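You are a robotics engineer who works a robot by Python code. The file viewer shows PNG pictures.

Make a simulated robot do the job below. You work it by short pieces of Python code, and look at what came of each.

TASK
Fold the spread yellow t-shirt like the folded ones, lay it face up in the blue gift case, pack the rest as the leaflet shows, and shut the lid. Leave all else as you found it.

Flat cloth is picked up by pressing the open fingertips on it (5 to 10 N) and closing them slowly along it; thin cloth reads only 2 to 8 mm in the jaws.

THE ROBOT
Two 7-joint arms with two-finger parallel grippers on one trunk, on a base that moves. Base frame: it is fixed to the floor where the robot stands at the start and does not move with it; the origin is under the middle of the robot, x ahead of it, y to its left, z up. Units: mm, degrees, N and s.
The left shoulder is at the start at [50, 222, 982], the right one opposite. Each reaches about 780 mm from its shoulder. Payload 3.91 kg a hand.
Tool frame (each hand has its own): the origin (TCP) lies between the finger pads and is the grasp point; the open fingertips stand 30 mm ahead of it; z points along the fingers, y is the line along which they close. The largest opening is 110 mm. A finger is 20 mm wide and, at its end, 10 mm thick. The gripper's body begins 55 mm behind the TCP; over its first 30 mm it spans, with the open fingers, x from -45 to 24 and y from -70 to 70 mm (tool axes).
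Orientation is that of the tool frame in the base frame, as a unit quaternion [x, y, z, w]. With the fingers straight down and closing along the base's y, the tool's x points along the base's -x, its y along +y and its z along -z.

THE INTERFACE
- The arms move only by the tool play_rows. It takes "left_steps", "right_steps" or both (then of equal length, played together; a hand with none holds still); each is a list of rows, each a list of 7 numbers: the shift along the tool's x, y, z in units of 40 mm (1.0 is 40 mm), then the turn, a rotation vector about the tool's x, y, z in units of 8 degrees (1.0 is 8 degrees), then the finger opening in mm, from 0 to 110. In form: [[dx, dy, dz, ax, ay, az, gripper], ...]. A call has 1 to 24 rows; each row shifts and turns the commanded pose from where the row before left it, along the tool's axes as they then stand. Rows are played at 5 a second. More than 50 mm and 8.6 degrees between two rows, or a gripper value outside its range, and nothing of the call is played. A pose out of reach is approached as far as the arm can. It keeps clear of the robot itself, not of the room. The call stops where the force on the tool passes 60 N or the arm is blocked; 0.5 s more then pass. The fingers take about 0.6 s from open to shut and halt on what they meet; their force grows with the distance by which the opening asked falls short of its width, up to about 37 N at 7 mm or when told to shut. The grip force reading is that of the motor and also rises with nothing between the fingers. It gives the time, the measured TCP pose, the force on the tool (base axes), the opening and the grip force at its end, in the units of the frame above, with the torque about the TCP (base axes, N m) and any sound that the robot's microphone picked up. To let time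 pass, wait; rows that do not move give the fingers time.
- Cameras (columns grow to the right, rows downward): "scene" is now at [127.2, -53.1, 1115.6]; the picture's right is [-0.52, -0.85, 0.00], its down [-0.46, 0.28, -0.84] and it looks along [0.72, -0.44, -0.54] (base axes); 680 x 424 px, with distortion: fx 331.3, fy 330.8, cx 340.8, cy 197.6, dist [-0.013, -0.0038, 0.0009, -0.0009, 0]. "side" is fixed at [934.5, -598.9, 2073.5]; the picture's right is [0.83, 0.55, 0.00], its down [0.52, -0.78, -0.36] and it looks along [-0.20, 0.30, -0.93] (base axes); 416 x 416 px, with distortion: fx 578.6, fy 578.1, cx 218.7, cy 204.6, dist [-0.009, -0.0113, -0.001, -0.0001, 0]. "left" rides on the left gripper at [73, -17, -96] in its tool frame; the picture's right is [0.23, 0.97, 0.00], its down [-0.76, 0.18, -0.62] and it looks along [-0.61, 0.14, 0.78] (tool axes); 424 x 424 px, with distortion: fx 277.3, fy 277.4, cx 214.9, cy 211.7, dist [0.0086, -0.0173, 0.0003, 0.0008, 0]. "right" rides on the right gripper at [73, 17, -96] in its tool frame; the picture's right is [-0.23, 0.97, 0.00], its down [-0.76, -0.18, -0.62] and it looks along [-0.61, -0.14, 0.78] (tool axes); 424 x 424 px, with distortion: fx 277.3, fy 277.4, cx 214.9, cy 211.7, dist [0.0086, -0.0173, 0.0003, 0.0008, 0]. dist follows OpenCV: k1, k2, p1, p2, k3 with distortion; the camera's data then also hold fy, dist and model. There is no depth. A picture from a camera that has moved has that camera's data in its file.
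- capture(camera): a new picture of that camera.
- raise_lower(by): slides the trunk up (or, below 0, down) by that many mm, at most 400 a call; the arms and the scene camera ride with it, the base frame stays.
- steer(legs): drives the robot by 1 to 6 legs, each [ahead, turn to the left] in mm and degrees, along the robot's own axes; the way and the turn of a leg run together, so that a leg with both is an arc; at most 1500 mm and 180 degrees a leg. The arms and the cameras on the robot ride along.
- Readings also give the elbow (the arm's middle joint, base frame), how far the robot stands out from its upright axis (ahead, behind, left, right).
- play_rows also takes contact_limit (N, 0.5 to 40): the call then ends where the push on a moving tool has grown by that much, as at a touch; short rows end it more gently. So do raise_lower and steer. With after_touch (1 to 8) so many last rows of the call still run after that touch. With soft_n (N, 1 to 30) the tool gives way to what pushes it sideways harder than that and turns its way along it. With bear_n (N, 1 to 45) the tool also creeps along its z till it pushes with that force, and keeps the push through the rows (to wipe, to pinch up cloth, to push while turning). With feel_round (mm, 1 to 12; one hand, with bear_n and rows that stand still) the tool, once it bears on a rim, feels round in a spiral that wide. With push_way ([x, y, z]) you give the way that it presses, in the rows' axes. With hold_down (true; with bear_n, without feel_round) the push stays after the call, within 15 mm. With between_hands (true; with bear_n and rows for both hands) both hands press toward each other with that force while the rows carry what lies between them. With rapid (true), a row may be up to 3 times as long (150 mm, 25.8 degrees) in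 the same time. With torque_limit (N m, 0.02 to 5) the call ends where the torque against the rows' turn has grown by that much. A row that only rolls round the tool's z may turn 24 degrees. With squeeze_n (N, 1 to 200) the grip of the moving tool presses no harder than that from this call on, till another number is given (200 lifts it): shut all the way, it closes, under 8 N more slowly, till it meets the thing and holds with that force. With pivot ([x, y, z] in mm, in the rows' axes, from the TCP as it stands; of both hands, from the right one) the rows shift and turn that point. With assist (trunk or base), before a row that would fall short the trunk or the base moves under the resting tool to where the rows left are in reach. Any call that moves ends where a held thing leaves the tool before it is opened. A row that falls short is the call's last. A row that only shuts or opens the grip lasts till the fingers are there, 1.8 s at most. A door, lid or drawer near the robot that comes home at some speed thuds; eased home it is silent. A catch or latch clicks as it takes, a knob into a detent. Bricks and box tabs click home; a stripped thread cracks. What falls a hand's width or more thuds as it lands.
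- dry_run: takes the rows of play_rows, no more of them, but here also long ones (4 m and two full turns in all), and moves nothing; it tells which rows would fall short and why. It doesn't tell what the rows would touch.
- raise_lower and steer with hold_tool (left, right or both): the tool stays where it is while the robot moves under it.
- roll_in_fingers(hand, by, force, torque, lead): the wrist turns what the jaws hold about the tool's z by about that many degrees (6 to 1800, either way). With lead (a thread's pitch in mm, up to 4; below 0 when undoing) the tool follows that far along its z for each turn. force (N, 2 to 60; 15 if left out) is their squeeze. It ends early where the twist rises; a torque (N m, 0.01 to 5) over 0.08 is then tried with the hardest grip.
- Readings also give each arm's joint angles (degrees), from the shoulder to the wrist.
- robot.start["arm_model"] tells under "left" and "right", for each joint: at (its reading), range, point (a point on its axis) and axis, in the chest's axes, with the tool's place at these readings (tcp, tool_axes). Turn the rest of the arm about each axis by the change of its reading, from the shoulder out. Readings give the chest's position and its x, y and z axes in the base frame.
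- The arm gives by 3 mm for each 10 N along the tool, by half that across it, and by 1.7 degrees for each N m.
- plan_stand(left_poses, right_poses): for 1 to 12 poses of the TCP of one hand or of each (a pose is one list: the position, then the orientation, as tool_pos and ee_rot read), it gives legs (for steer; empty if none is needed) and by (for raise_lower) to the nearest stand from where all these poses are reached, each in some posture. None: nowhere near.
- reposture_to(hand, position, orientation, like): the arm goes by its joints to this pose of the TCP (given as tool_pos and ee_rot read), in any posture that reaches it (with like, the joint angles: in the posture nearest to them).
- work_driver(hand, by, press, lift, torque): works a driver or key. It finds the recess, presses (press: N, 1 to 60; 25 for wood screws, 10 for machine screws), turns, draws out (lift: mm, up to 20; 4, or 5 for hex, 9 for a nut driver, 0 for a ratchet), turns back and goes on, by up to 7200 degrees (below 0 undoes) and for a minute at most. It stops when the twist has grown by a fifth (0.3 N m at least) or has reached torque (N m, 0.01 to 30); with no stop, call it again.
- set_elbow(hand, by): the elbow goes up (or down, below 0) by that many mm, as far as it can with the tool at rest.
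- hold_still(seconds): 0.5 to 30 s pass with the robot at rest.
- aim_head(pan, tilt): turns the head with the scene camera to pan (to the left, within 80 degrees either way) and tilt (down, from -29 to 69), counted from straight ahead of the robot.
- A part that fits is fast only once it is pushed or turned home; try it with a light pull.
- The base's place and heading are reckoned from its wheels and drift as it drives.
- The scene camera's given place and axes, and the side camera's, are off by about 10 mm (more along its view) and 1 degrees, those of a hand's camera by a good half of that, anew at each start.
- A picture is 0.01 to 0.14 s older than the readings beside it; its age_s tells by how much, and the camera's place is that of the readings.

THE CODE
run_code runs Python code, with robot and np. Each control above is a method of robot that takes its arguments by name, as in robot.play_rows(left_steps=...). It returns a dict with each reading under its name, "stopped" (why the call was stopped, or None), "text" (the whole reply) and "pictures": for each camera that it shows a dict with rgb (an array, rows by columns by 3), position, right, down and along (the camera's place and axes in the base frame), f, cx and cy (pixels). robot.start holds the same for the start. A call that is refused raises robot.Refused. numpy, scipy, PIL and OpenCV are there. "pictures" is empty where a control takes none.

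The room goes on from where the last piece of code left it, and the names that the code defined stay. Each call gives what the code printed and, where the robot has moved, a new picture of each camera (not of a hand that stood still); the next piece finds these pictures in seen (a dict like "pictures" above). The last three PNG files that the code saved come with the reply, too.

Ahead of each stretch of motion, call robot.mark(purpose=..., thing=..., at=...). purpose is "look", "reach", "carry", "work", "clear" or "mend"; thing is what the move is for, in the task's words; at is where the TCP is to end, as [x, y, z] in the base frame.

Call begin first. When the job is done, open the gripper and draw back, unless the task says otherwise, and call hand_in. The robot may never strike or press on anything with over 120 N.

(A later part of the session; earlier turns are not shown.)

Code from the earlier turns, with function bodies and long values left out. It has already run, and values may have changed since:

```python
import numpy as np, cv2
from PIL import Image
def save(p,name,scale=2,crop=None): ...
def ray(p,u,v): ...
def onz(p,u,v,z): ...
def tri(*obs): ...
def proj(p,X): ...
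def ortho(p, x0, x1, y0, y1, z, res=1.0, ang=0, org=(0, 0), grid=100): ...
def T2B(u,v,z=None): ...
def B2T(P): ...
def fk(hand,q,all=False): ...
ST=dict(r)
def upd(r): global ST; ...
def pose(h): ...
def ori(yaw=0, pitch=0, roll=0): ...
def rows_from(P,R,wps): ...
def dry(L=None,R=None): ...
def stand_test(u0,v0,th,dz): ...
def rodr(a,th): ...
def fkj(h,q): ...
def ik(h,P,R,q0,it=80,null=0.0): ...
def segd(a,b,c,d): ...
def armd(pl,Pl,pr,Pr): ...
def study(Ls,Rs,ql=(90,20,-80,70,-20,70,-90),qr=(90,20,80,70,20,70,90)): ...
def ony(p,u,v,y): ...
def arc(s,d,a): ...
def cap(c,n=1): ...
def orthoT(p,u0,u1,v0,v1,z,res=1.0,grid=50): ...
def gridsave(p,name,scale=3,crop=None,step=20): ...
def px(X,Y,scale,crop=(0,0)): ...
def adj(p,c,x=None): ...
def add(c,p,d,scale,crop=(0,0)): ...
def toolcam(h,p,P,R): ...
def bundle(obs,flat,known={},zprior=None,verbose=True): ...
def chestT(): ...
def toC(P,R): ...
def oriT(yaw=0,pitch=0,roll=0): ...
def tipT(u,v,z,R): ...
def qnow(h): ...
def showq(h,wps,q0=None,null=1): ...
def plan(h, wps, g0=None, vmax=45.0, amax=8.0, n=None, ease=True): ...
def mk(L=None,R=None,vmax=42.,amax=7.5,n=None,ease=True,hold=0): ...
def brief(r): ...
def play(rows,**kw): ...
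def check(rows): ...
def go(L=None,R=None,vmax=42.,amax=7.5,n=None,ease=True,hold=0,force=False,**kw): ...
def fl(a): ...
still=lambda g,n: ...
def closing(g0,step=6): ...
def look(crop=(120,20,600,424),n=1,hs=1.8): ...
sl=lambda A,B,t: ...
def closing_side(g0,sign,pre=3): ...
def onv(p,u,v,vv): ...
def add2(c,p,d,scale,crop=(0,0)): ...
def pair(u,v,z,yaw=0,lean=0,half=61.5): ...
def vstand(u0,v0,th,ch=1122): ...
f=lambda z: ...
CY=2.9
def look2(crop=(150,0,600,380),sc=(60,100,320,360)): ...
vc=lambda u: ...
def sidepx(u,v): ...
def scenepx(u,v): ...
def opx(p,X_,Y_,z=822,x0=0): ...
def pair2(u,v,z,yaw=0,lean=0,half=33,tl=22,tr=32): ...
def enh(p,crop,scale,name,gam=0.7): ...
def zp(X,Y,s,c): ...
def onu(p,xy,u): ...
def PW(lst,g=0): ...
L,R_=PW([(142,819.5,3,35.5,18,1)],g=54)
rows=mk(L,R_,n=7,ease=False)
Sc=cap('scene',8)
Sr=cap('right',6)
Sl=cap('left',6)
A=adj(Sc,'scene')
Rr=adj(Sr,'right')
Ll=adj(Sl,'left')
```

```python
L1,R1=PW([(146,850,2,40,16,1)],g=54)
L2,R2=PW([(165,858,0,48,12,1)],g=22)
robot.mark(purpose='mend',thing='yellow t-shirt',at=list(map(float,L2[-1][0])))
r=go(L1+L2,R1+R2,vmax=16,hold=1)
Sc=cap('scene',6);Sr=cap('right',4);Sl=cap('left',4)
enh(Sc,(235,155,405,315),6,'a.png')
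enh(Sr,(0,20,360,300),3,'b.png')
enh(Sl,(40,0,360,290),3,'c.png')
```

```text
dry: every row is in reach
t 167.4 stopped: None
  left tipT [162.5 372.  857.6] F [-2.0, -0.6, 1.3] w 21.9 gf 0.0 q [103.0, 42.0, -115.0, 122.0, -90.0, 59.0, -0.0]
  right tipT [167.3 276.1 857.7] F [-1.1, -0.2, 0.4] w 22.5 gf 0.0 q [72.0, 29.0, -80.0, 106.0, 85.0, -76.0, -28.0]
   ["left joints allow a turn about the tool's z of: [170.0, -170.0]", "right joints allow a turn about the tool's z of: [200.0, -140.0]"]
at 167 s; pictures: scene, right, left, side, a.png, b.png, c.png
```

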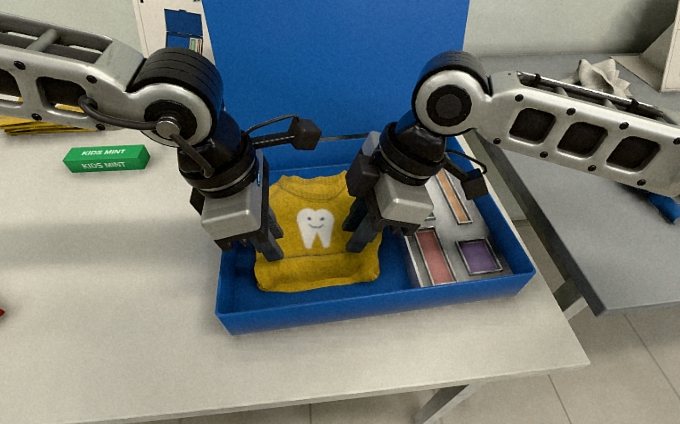

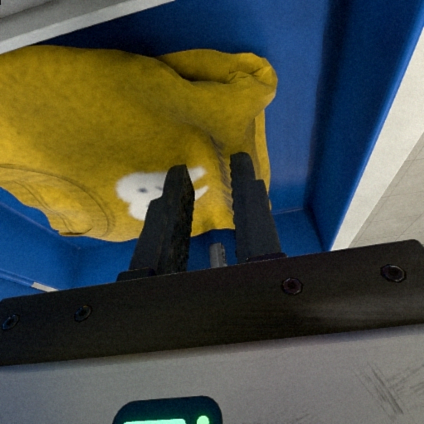

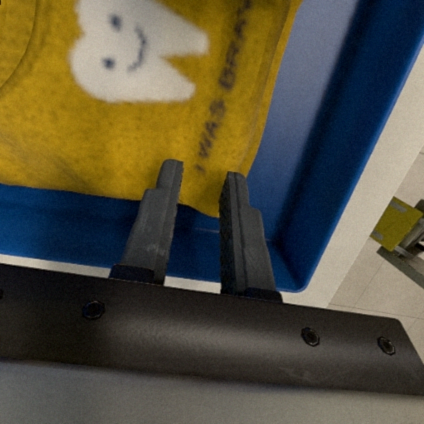

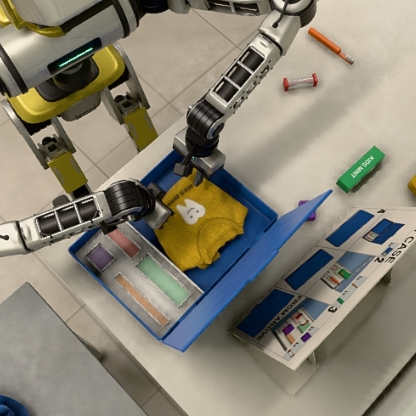

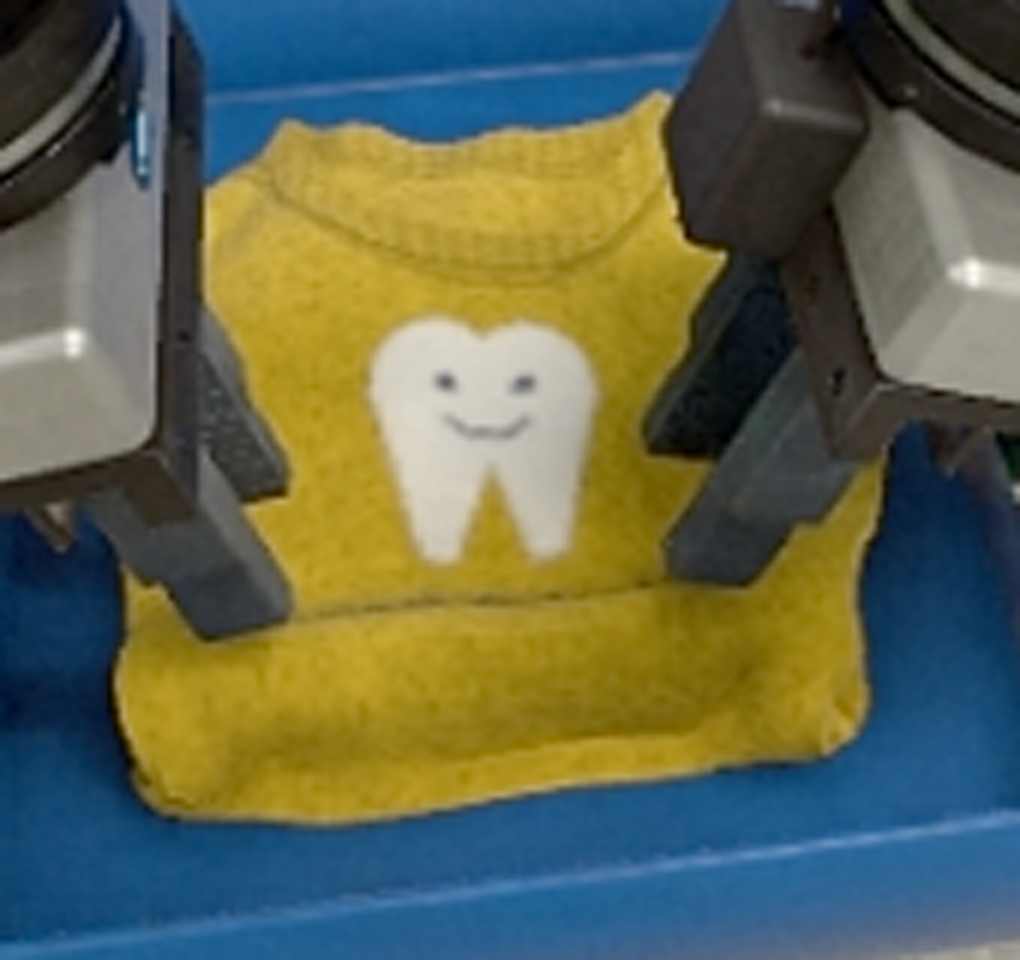

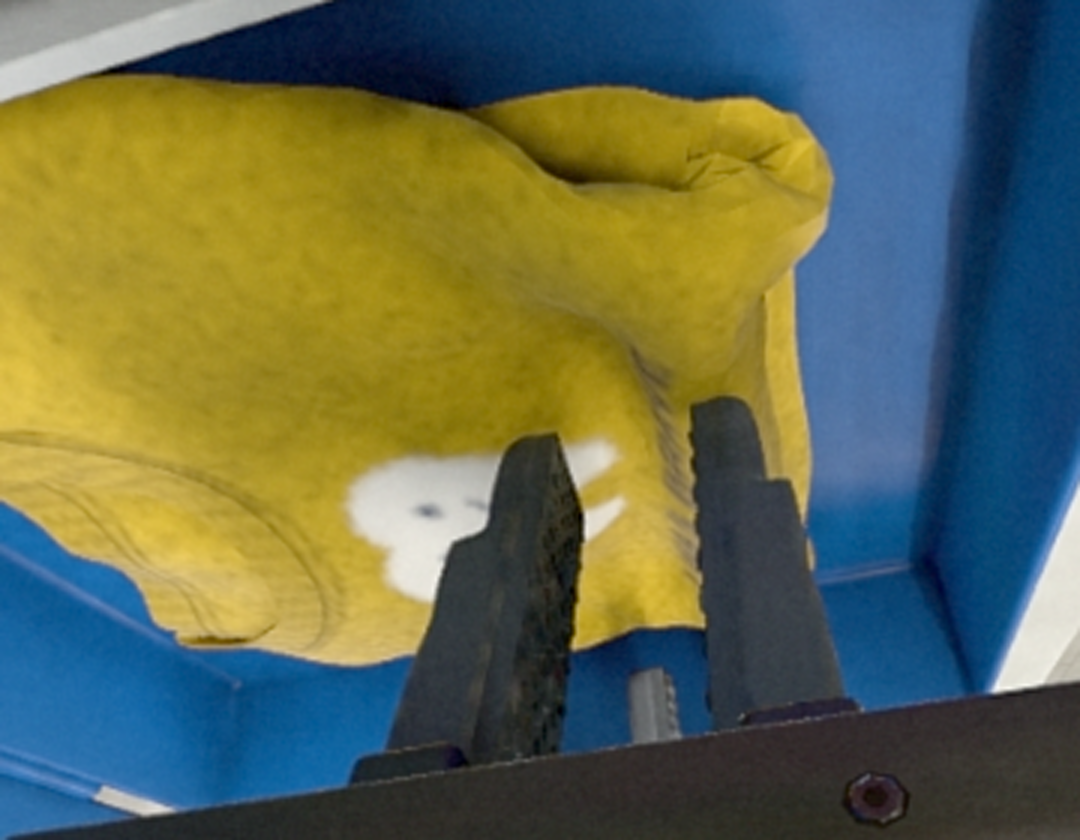

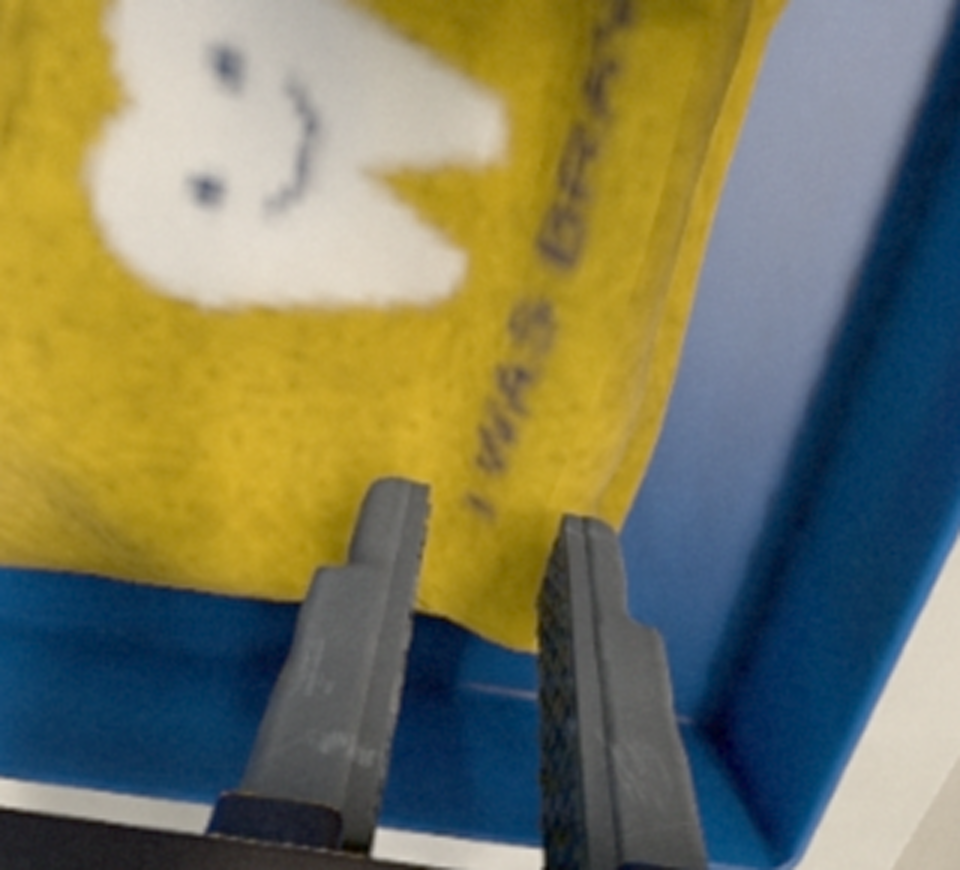

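```python
L,R_=PW([(165,820,0,49,12,1)],g=22)
robot.mark(purpose='mend',thing='yellow t-shirt',at=list(map(float,L[-1][0])))
r=go(L,R_,n=4,hold=1)
fz=[ST['left_force'][2] if 'left_force' in ST else None]
L,R_=PW([(154,819.5,0,49,12,1)],g=44)
rows=mk(L,R_,n=4,ease=False)
for k in rows:
    for i,row in enumerate(rows[k]): row[6]=float(22+22*(i+1)/4)
    rows[k]+=still(44,1)
r=play(rows)
Sc=cap('scene',6);Sr=cap('right',4);Sl=cap('left',4)
enh(Sc,(235,155,405,315),6,'a.png')
enh(Sr,(0,20,360,300),3,'b.png')
enh(Sl,(40,0,360,290),3,'c.png')
```

```text
dry: every row is in reach
t 168.6 stopped: None
  left tipT [162.5 373.1 820. ] F [-0.4, -0.7, 4.1] w 21.9 gf 0.3 q [100.0, 40.0, -119.0, 121.0, -96.0, 55.0, 2.0]
  right tipT [167.3 274.7 820.8] F [-1.3, -0.8, 3.4] w 22.5 gf 0.7 q [68.0, 29.0, -82.0, 105.0, 81.0, -73.0, -29.0]
   ["left joints allow a turn about the tool's z of: [170.0, -170.0]", "right joints allow a turn about the tool's z of: [200.0, -140.0]"]
t 169.9 stopped: None
  left tipT [151.6 372.4 819.6] F [1.6, 0.4, 3.3] w 43.5 gf 0.1 q [100.0, 40.0, -119.0, 123.0, -98.0, 55.0, 5.0]
  right tipT [157.  275.2 819.5] F [0.4, -0.7, 3.3] w 43.8 gf 0.0 q [68.0, 30.0, -82.0, 107.0, 80.0, -73.0, -27.0]
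   ["left joints allow a turn about the tool's z of: [170.0, -170.0]", "right joints allow a turn about the tool's z of: [200.0, -140.0]"]
at 170 s; pictures: scene, right, left, side, a.png, b.png, c.png
```

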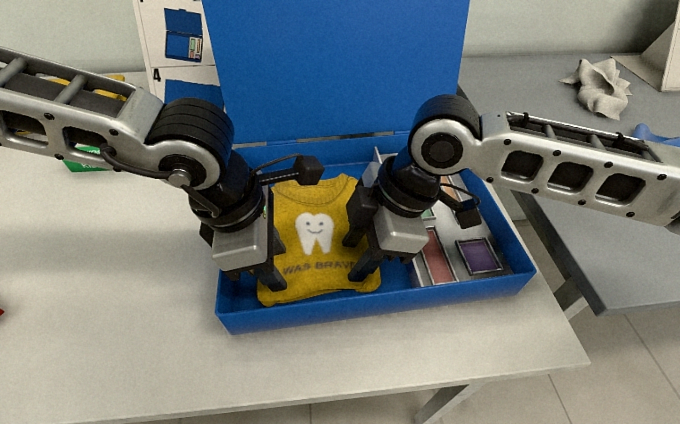

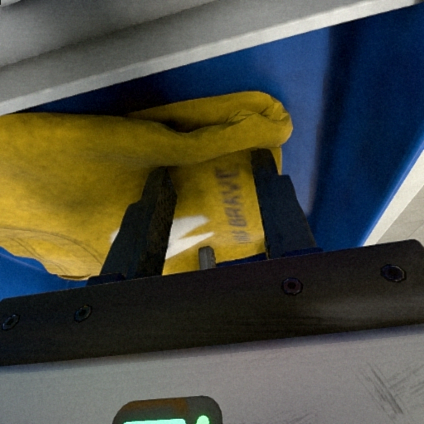

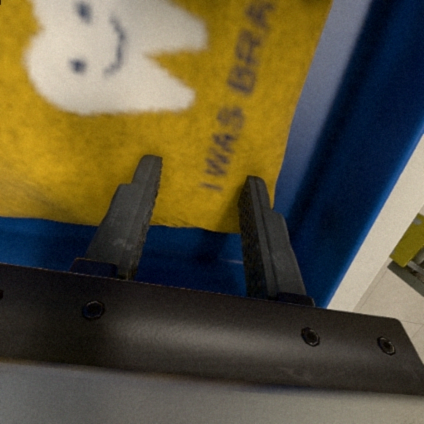

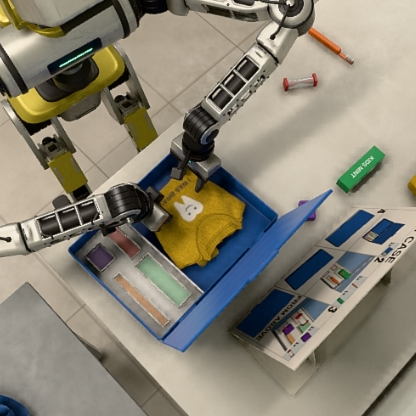

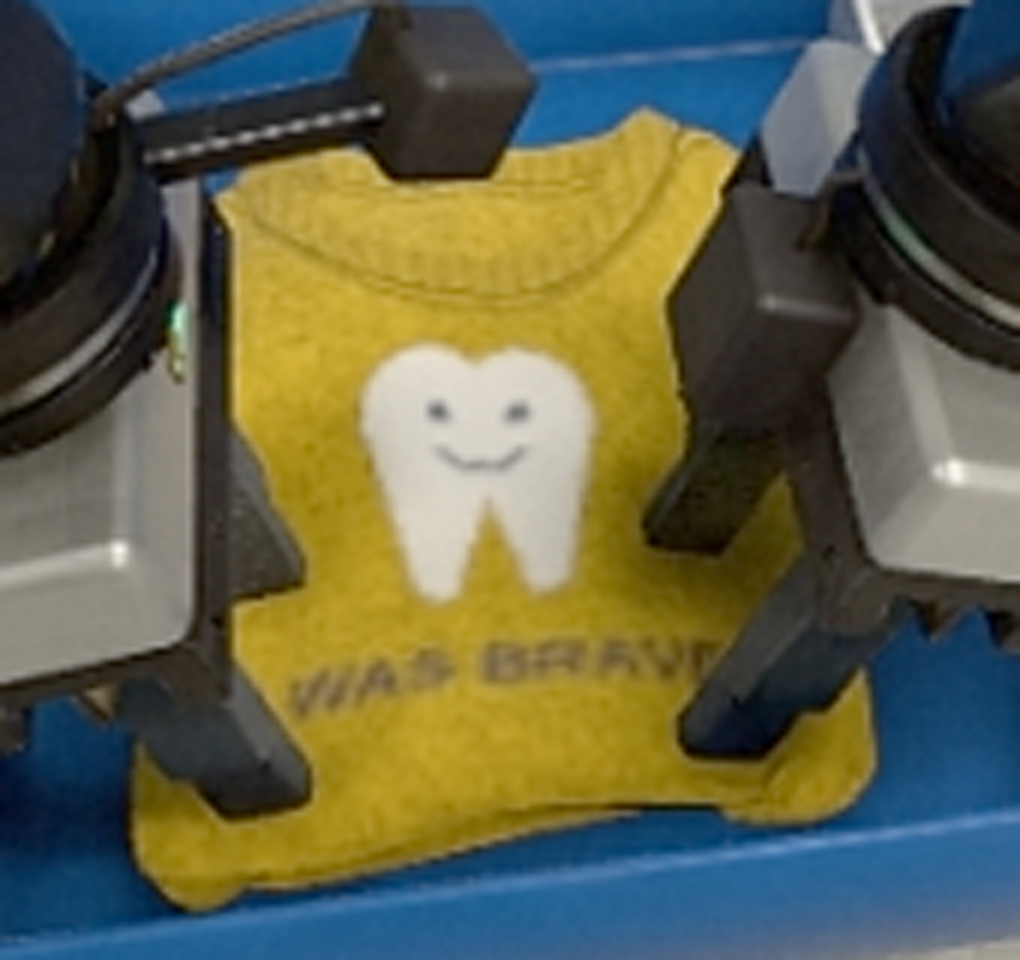

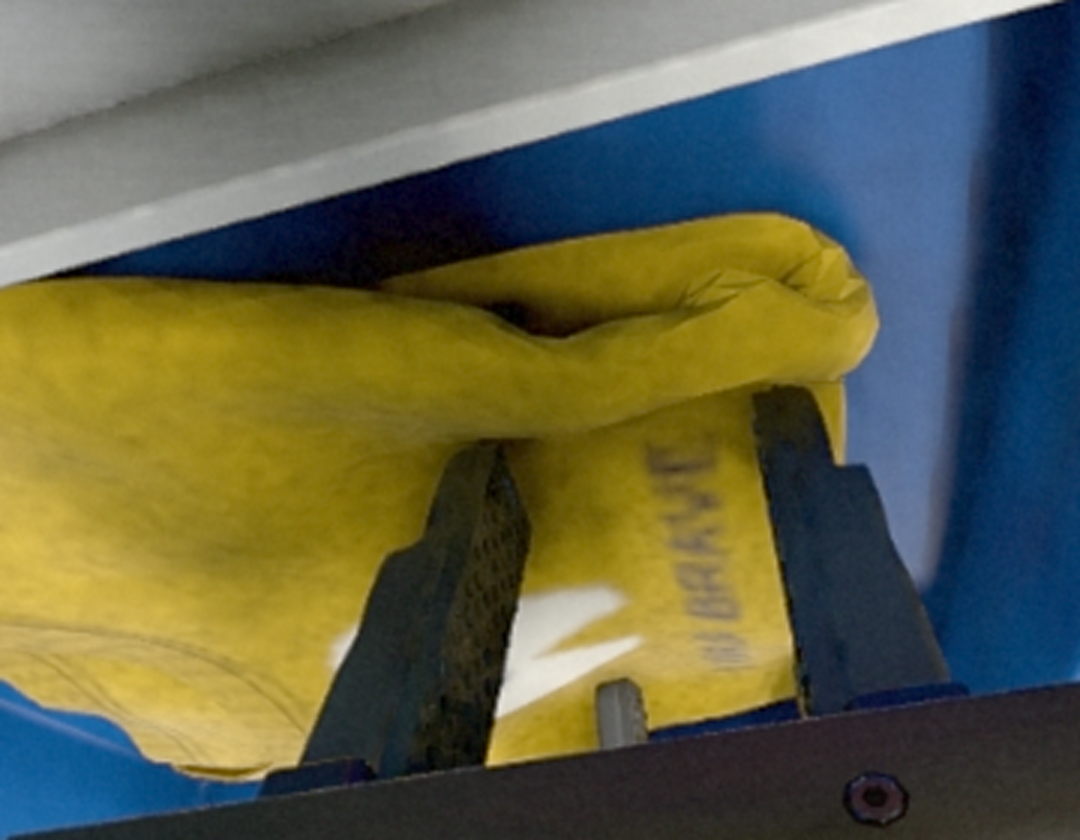

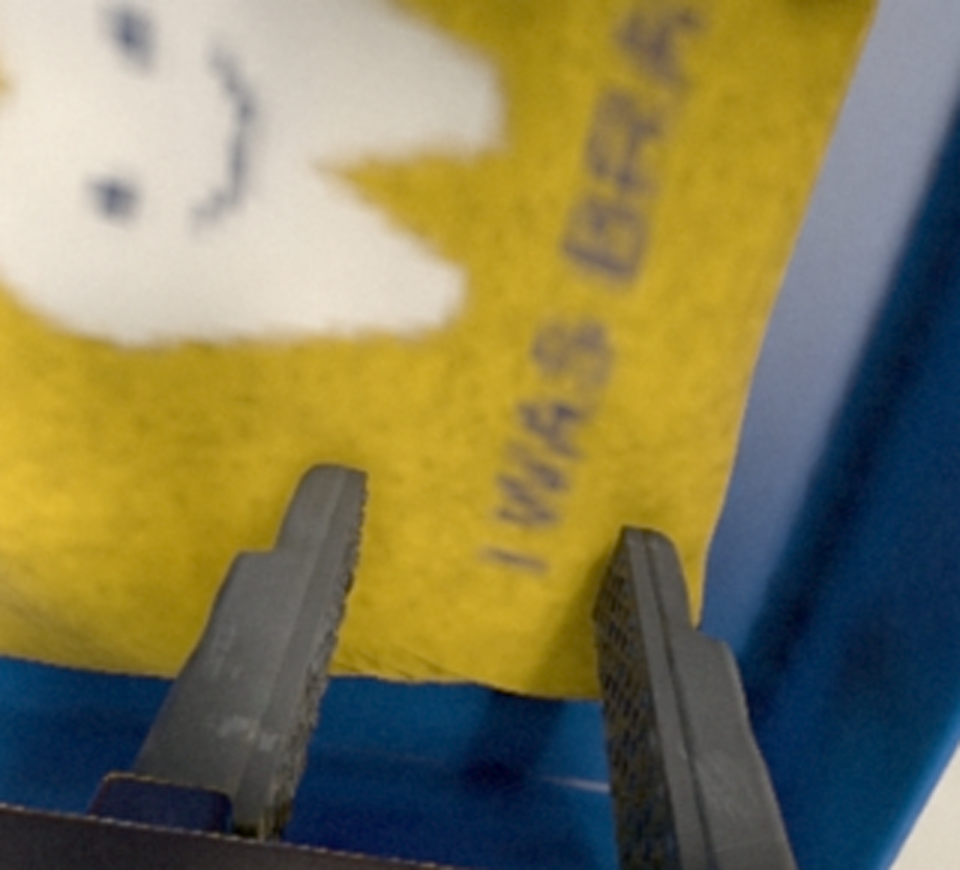

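```python
L1,R1=PW([(154,860,0,52,11,1)],g=44)
Rl=oriT(90,-5);Rr_=oriT(90,8)
L=L1+[(tipT(160,450,960,Rl),Rl,44)]
R_=R1+[(tipT(175,185,960,Rr_),Rr_,44)]
robot.mark(purpose='clear',thing='yellow t-shirt',at=list(map(float,L[-1][0])))
r=go(L,R_,vmax=34,hold=1)
Sc=cap('scene',8);Sr=cap('right',6);Sl=cap('left',6);Sd=cap('side',8)
enh(Sc,(200,120,550,340),3.2,'a.png')
Image.fromarray(cv2.resize(np.hstack([Sl['rgb'][:300],Sr['rgb'][:300]]),None,fx=1.8,fy=1.8,interpolation=cv2.INTER_CUBIC)).save('b.png')
Image.fromarray(orthoT(adj(Sd,'side'),60,400,40,470,822,0.45)).save('c.png')
```

```text
dry: every row is in reach
t 171.8 stopped: None
  left tipT [160.2 450.7 959.5] F [0.8, -0.7, -0.5] w 43.8 gf 0.0 q [120.0, 55.0, -111.0, 126.0, -73.0, 78.0, -14.0]
  right tipT [174.6 183.5 959.4] F [-1.1, 0.5, 2.0] w 44.1 gf 0.1 q [87.0, 35.0, -75.0, 108.0, 95.0, -96.0, -26.0]
   ["left joints allow a turn about the tool's z of: [160.0, -200.0]", "right joints allow a turn about the tool's z of: [200.0, -140.0]"]
at 172 s; pictures: scene, right, left, side, a.png, b.png, c.png
```

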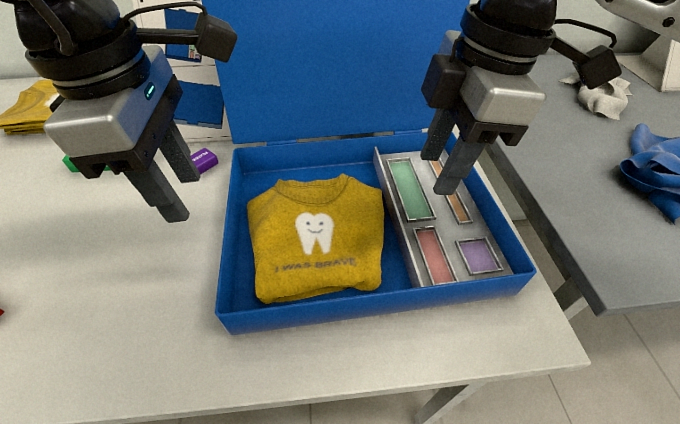

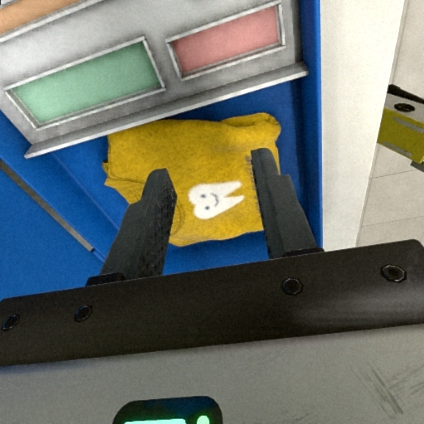

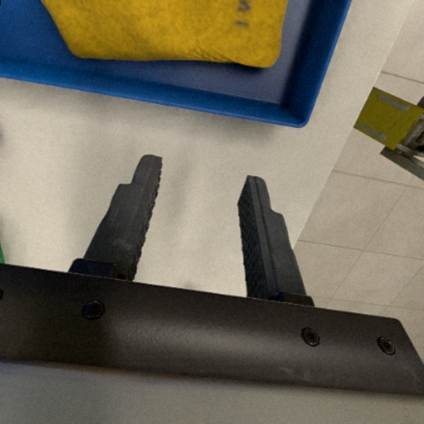

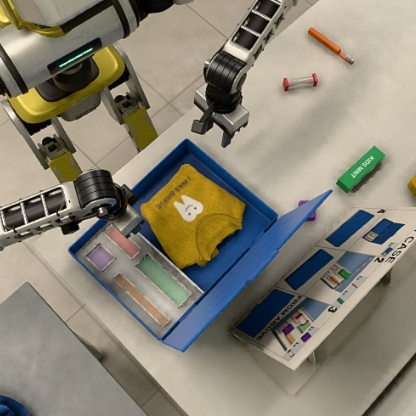

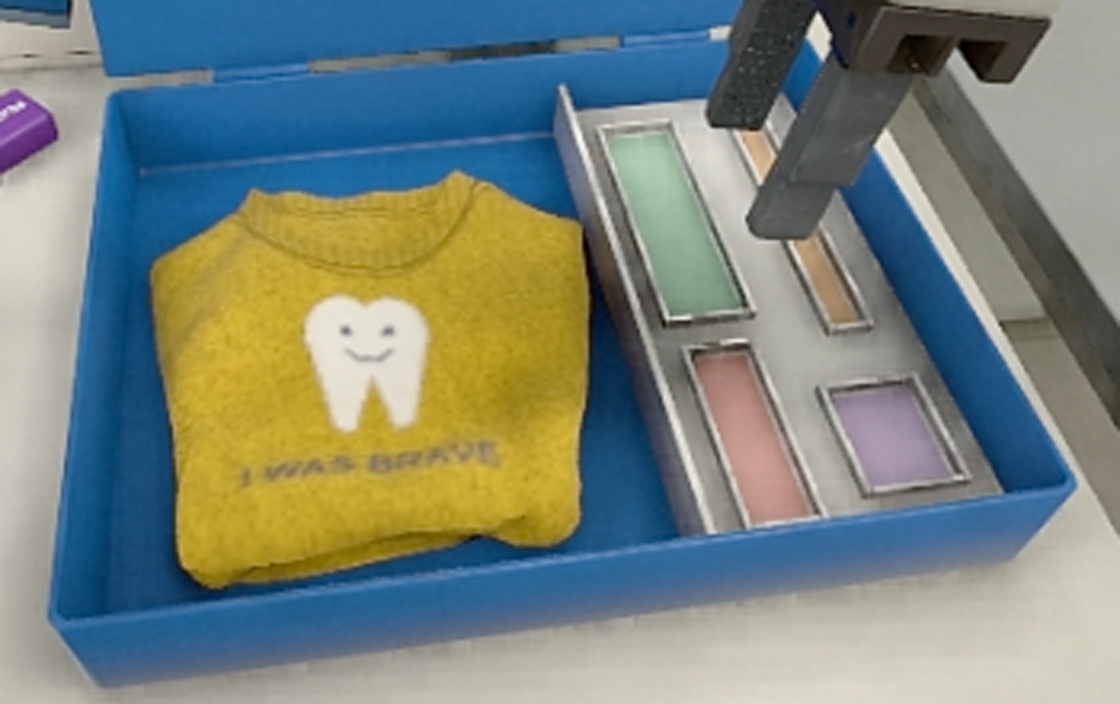

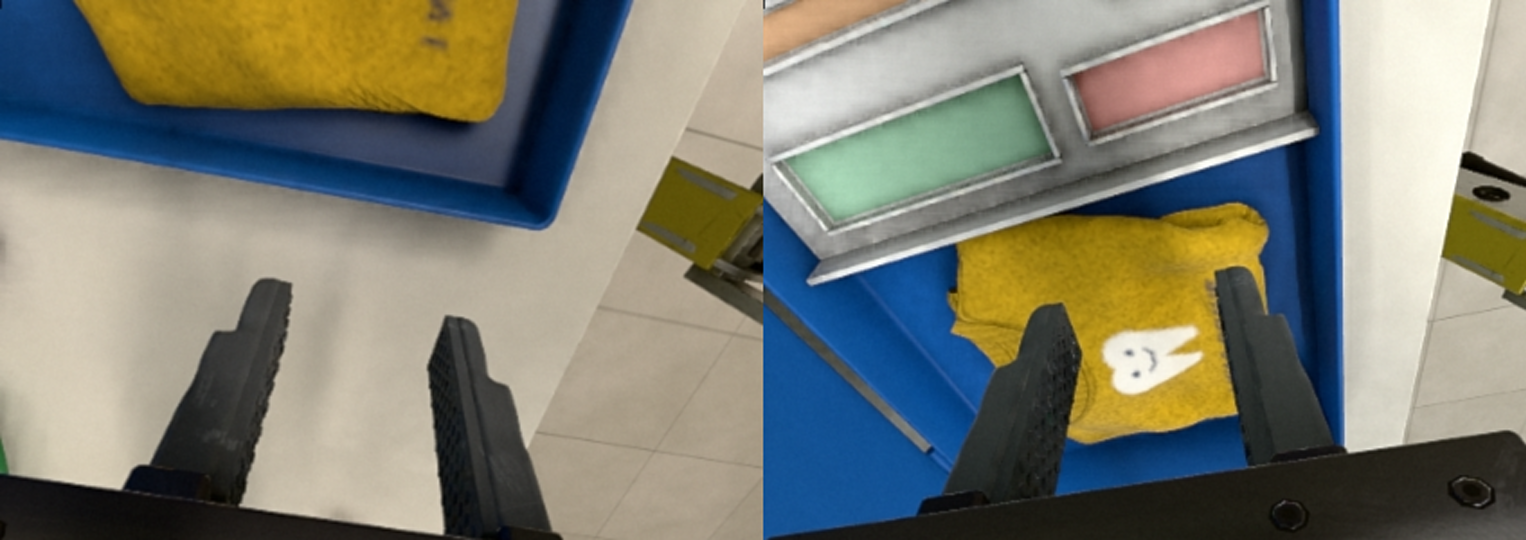

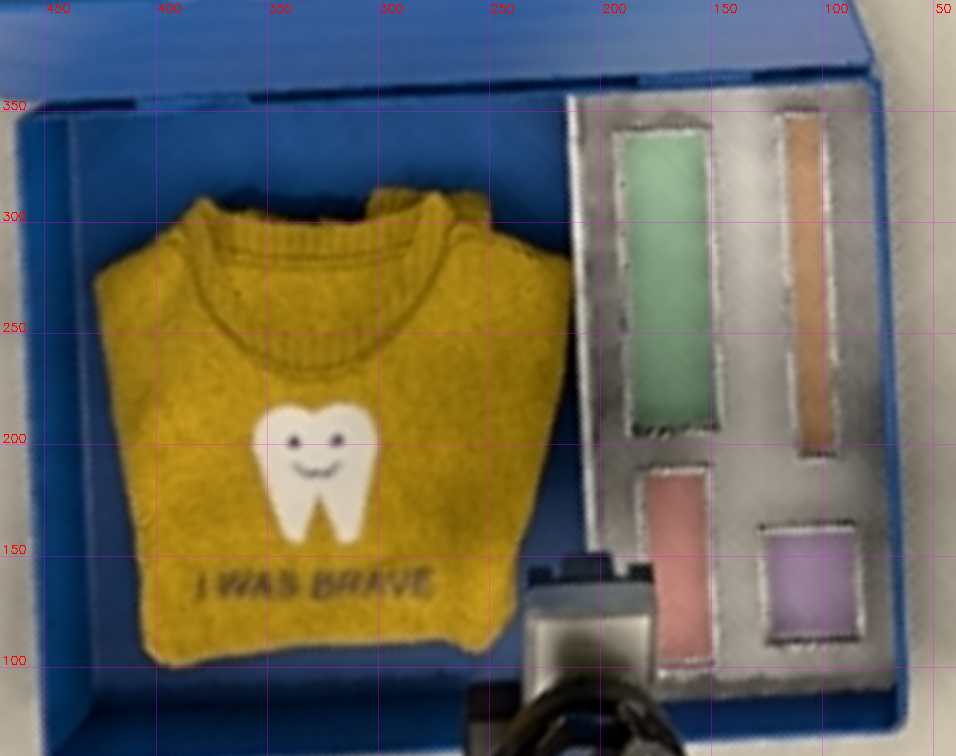

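```python
A=adj(Sc,'scene');Rr=adj(Sr,'right');Ll=adj(Sl,'left');D=adj(Sd,'side')
def big(p,crop,s,gam=0.7):
    x0,y0,x1,y1=crop;im=p['rgb'][y0:y1,x0:x1].astype(float)/255
    return cv2.resize((im**gam*255).astype(np.uint8),None,fx=s,fy=s,interpolation=cv2.INTER_CUBIC)
ims=[]
for z in(822,836):
    ims.append(np.hstack([orthoT(p,85,340,200,440,z,0.6) for p in(A,D,Rr)]))
Image.fromarray(np.vstack(ims)).save('a.png')
Image.fromarray(big(Sr,(85,95,300,260),5)).save('b.png')
Image.fromarray(big(Sl,(20,0,320,110),4)).save('c.png')
```

```text
at 172 s; pictures: a.png, b.png, c.png
```

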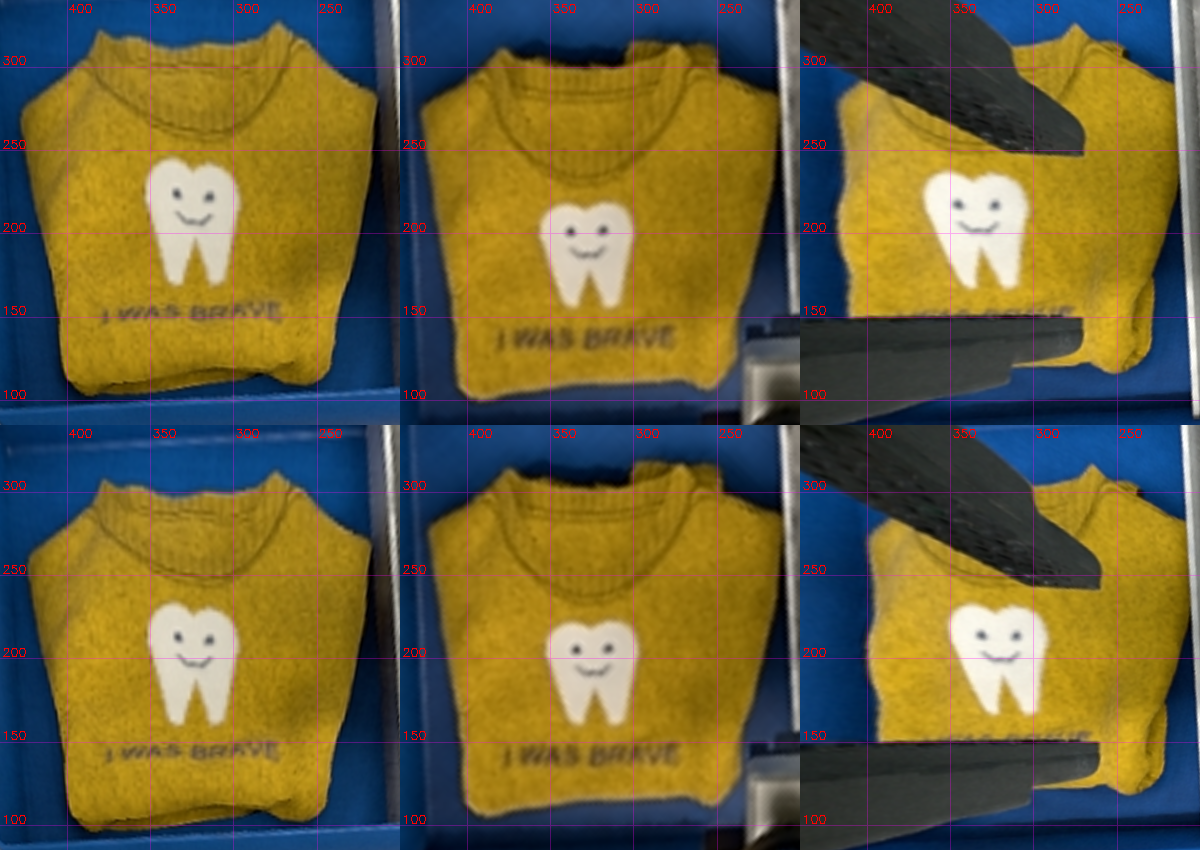

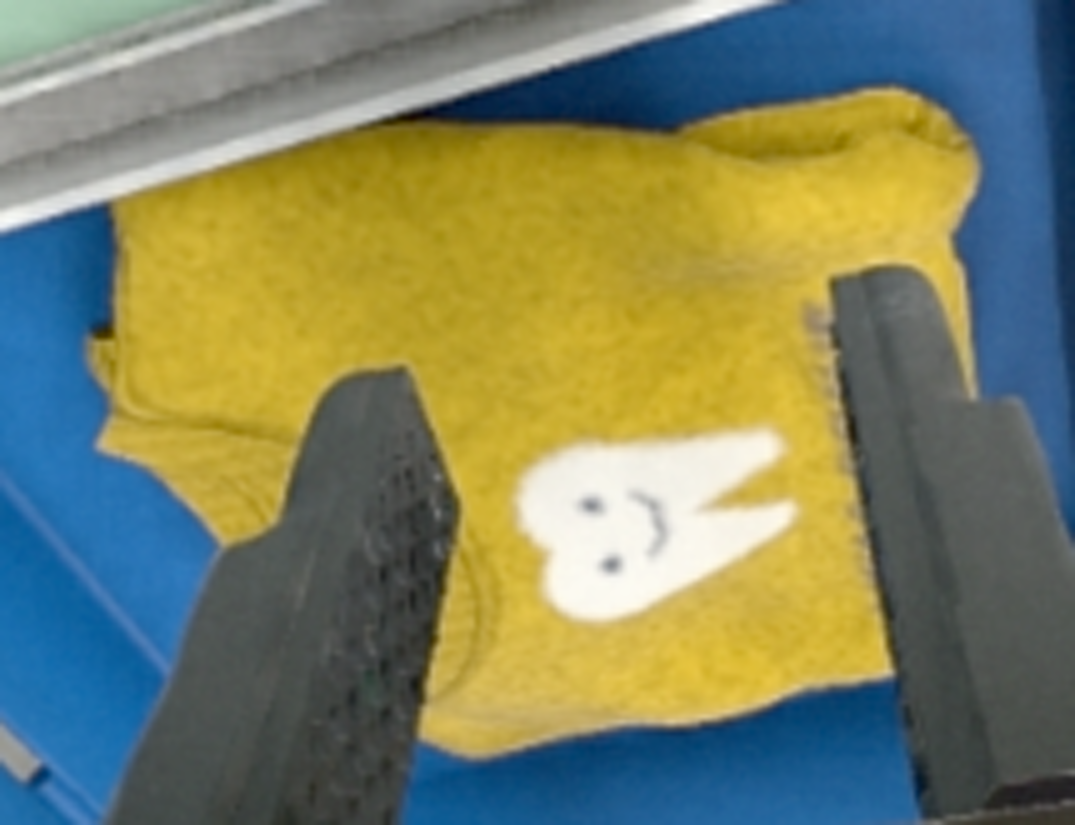

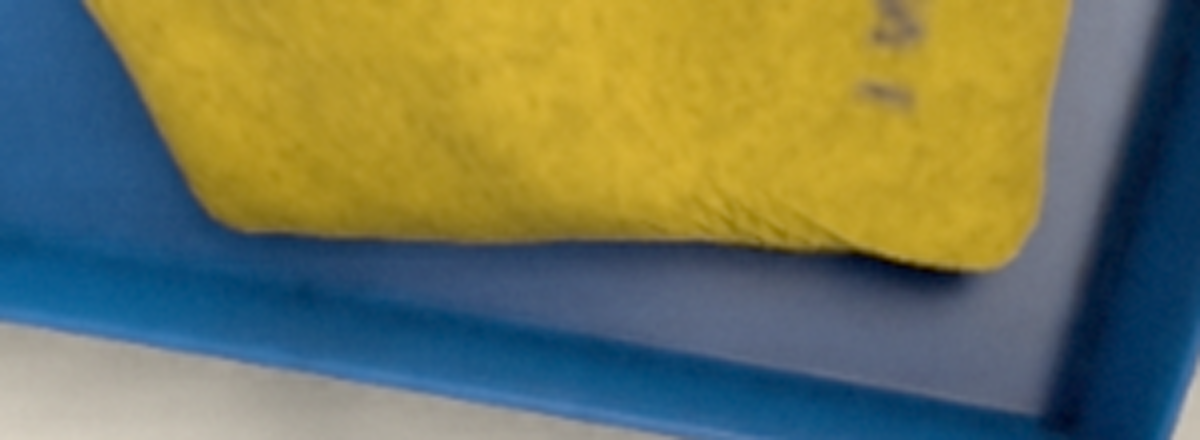

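```python
ims=[np.hstack([orthoT(p,80,380,60,260,z,0.5,grid=20) for p in(A,Rr,D)]) for z in(847,)]
Image.fromarray(np.vstack(ims)).save('a.png')
ims=[np.hstack([orthoT(p,60,380,380,480,z,0.5,grid=20) for p in(A,Ll,D)]) for z in(861,)]+[np.hstack([orthoT(p,60,380,380,480,z,0.5,grid=20) for p in(A,Ll,D)]) for z in(812,)]
Image.fromarray(np.hstack(ims)).save('b.png')
Rl=oriT(90+CY,-5);Rq=oriT(90+CY,2)
L=[(tipT(235,425,900,Rl),Rl,20),(tipT(257,419,845,Rl),Rl,20),(tipT(257,419,810,Rl),Rl,20),(tipT(257,406,810,Rl),Rl,20)]
R_=[(tipT(240,220,900,Rq),Rq,20),(tipT(262,226,845,Rq),Rq,20),(tipT(262,226,810,Rq),Rq,20),(tipT(262,239,810,Rq),Rq,20)]
check(mk(L,R_));
```

```text
dry: every row is in reach
at 172 s; pictures: scene, side, a.png, b.png
```

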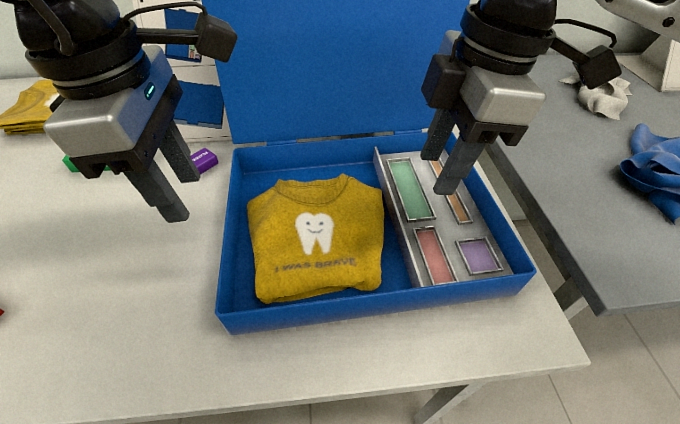

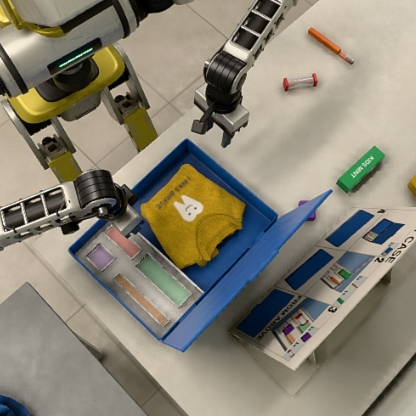

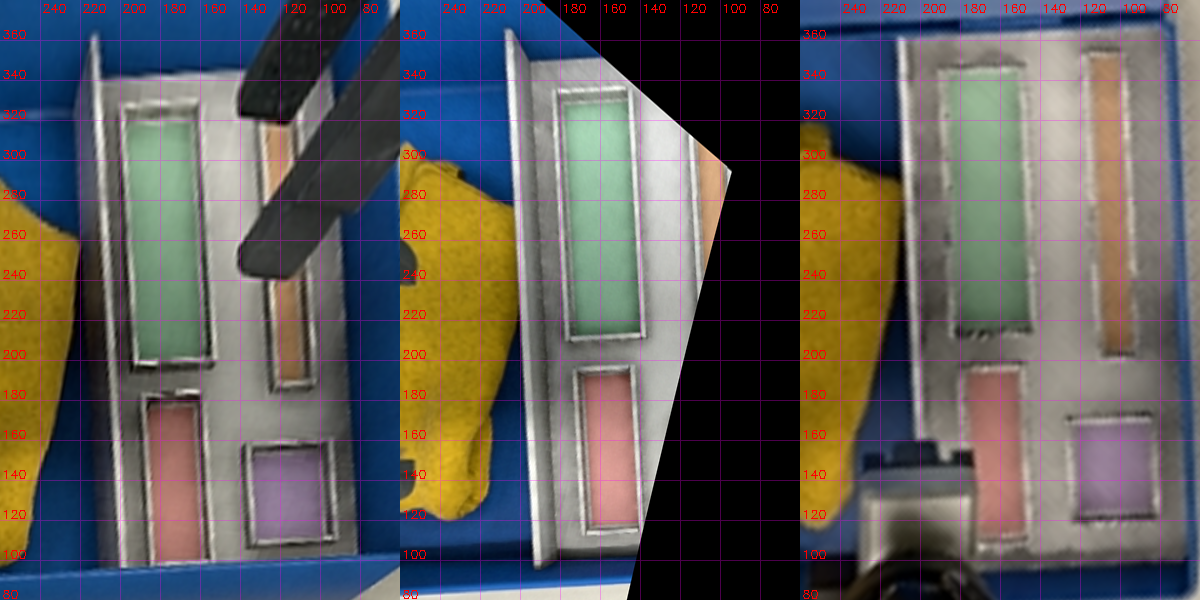

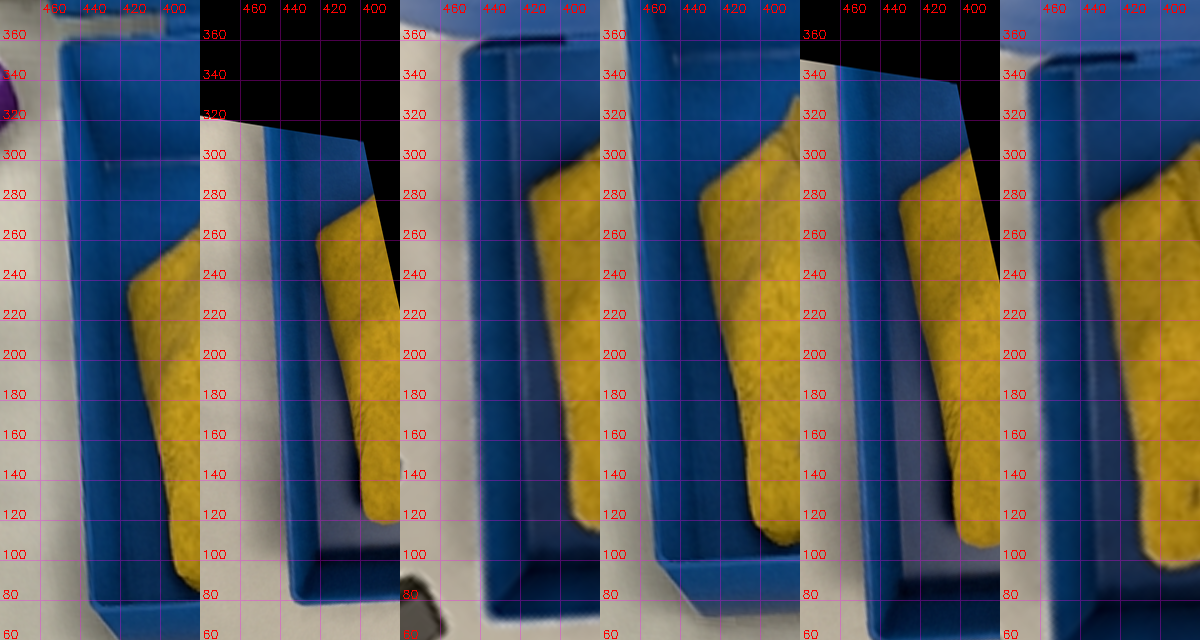

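```python
L=[(tipT(240,425,895,Rl),Rl,20),(tipT(258,420.5,850,Rl),Rl,20),(tipT(258,420,814,Rl),Rl,20)]
R_=[(tipT(245,220,895,Rq),Rq,20),(tipT(263,225,850,Rq),Rq,20),(tipT(263,225.5,814,Rq),Rq,20)]
robot.mark(purpose='mend',thing='yellow t-shirt',at=list(map(float,L[-1][0])))
r=go(L,R_,vmax=26,hold=2)
S=look2()
```

```text
dry: every row is in reach
t 174.1 stopped: None
  left tipT [258.7 420.1 813.4] F [-0.1, -0.9, 2.3] w 19.8 gf 0.2 q [98.0, 39.0, -117.0, 100.0, -86.0, 62.0, -20.0]
  right tipT [263.4 226.1 814.2] F [1.3, -0.4, 0.9] w 20.1 gf 0.0 q [77.0, 16.0, -88.0, 78.0, 79.0, -84.0, -39.0]
   ["left joints allow a turn about the tool's z of: [150.0, -200.0]", "right joints allow a turn about the tool's z of: [230.0, -130.0]"]
at 174 s; pictures: scene, right, left, side, a.png, b.png, c.png
```

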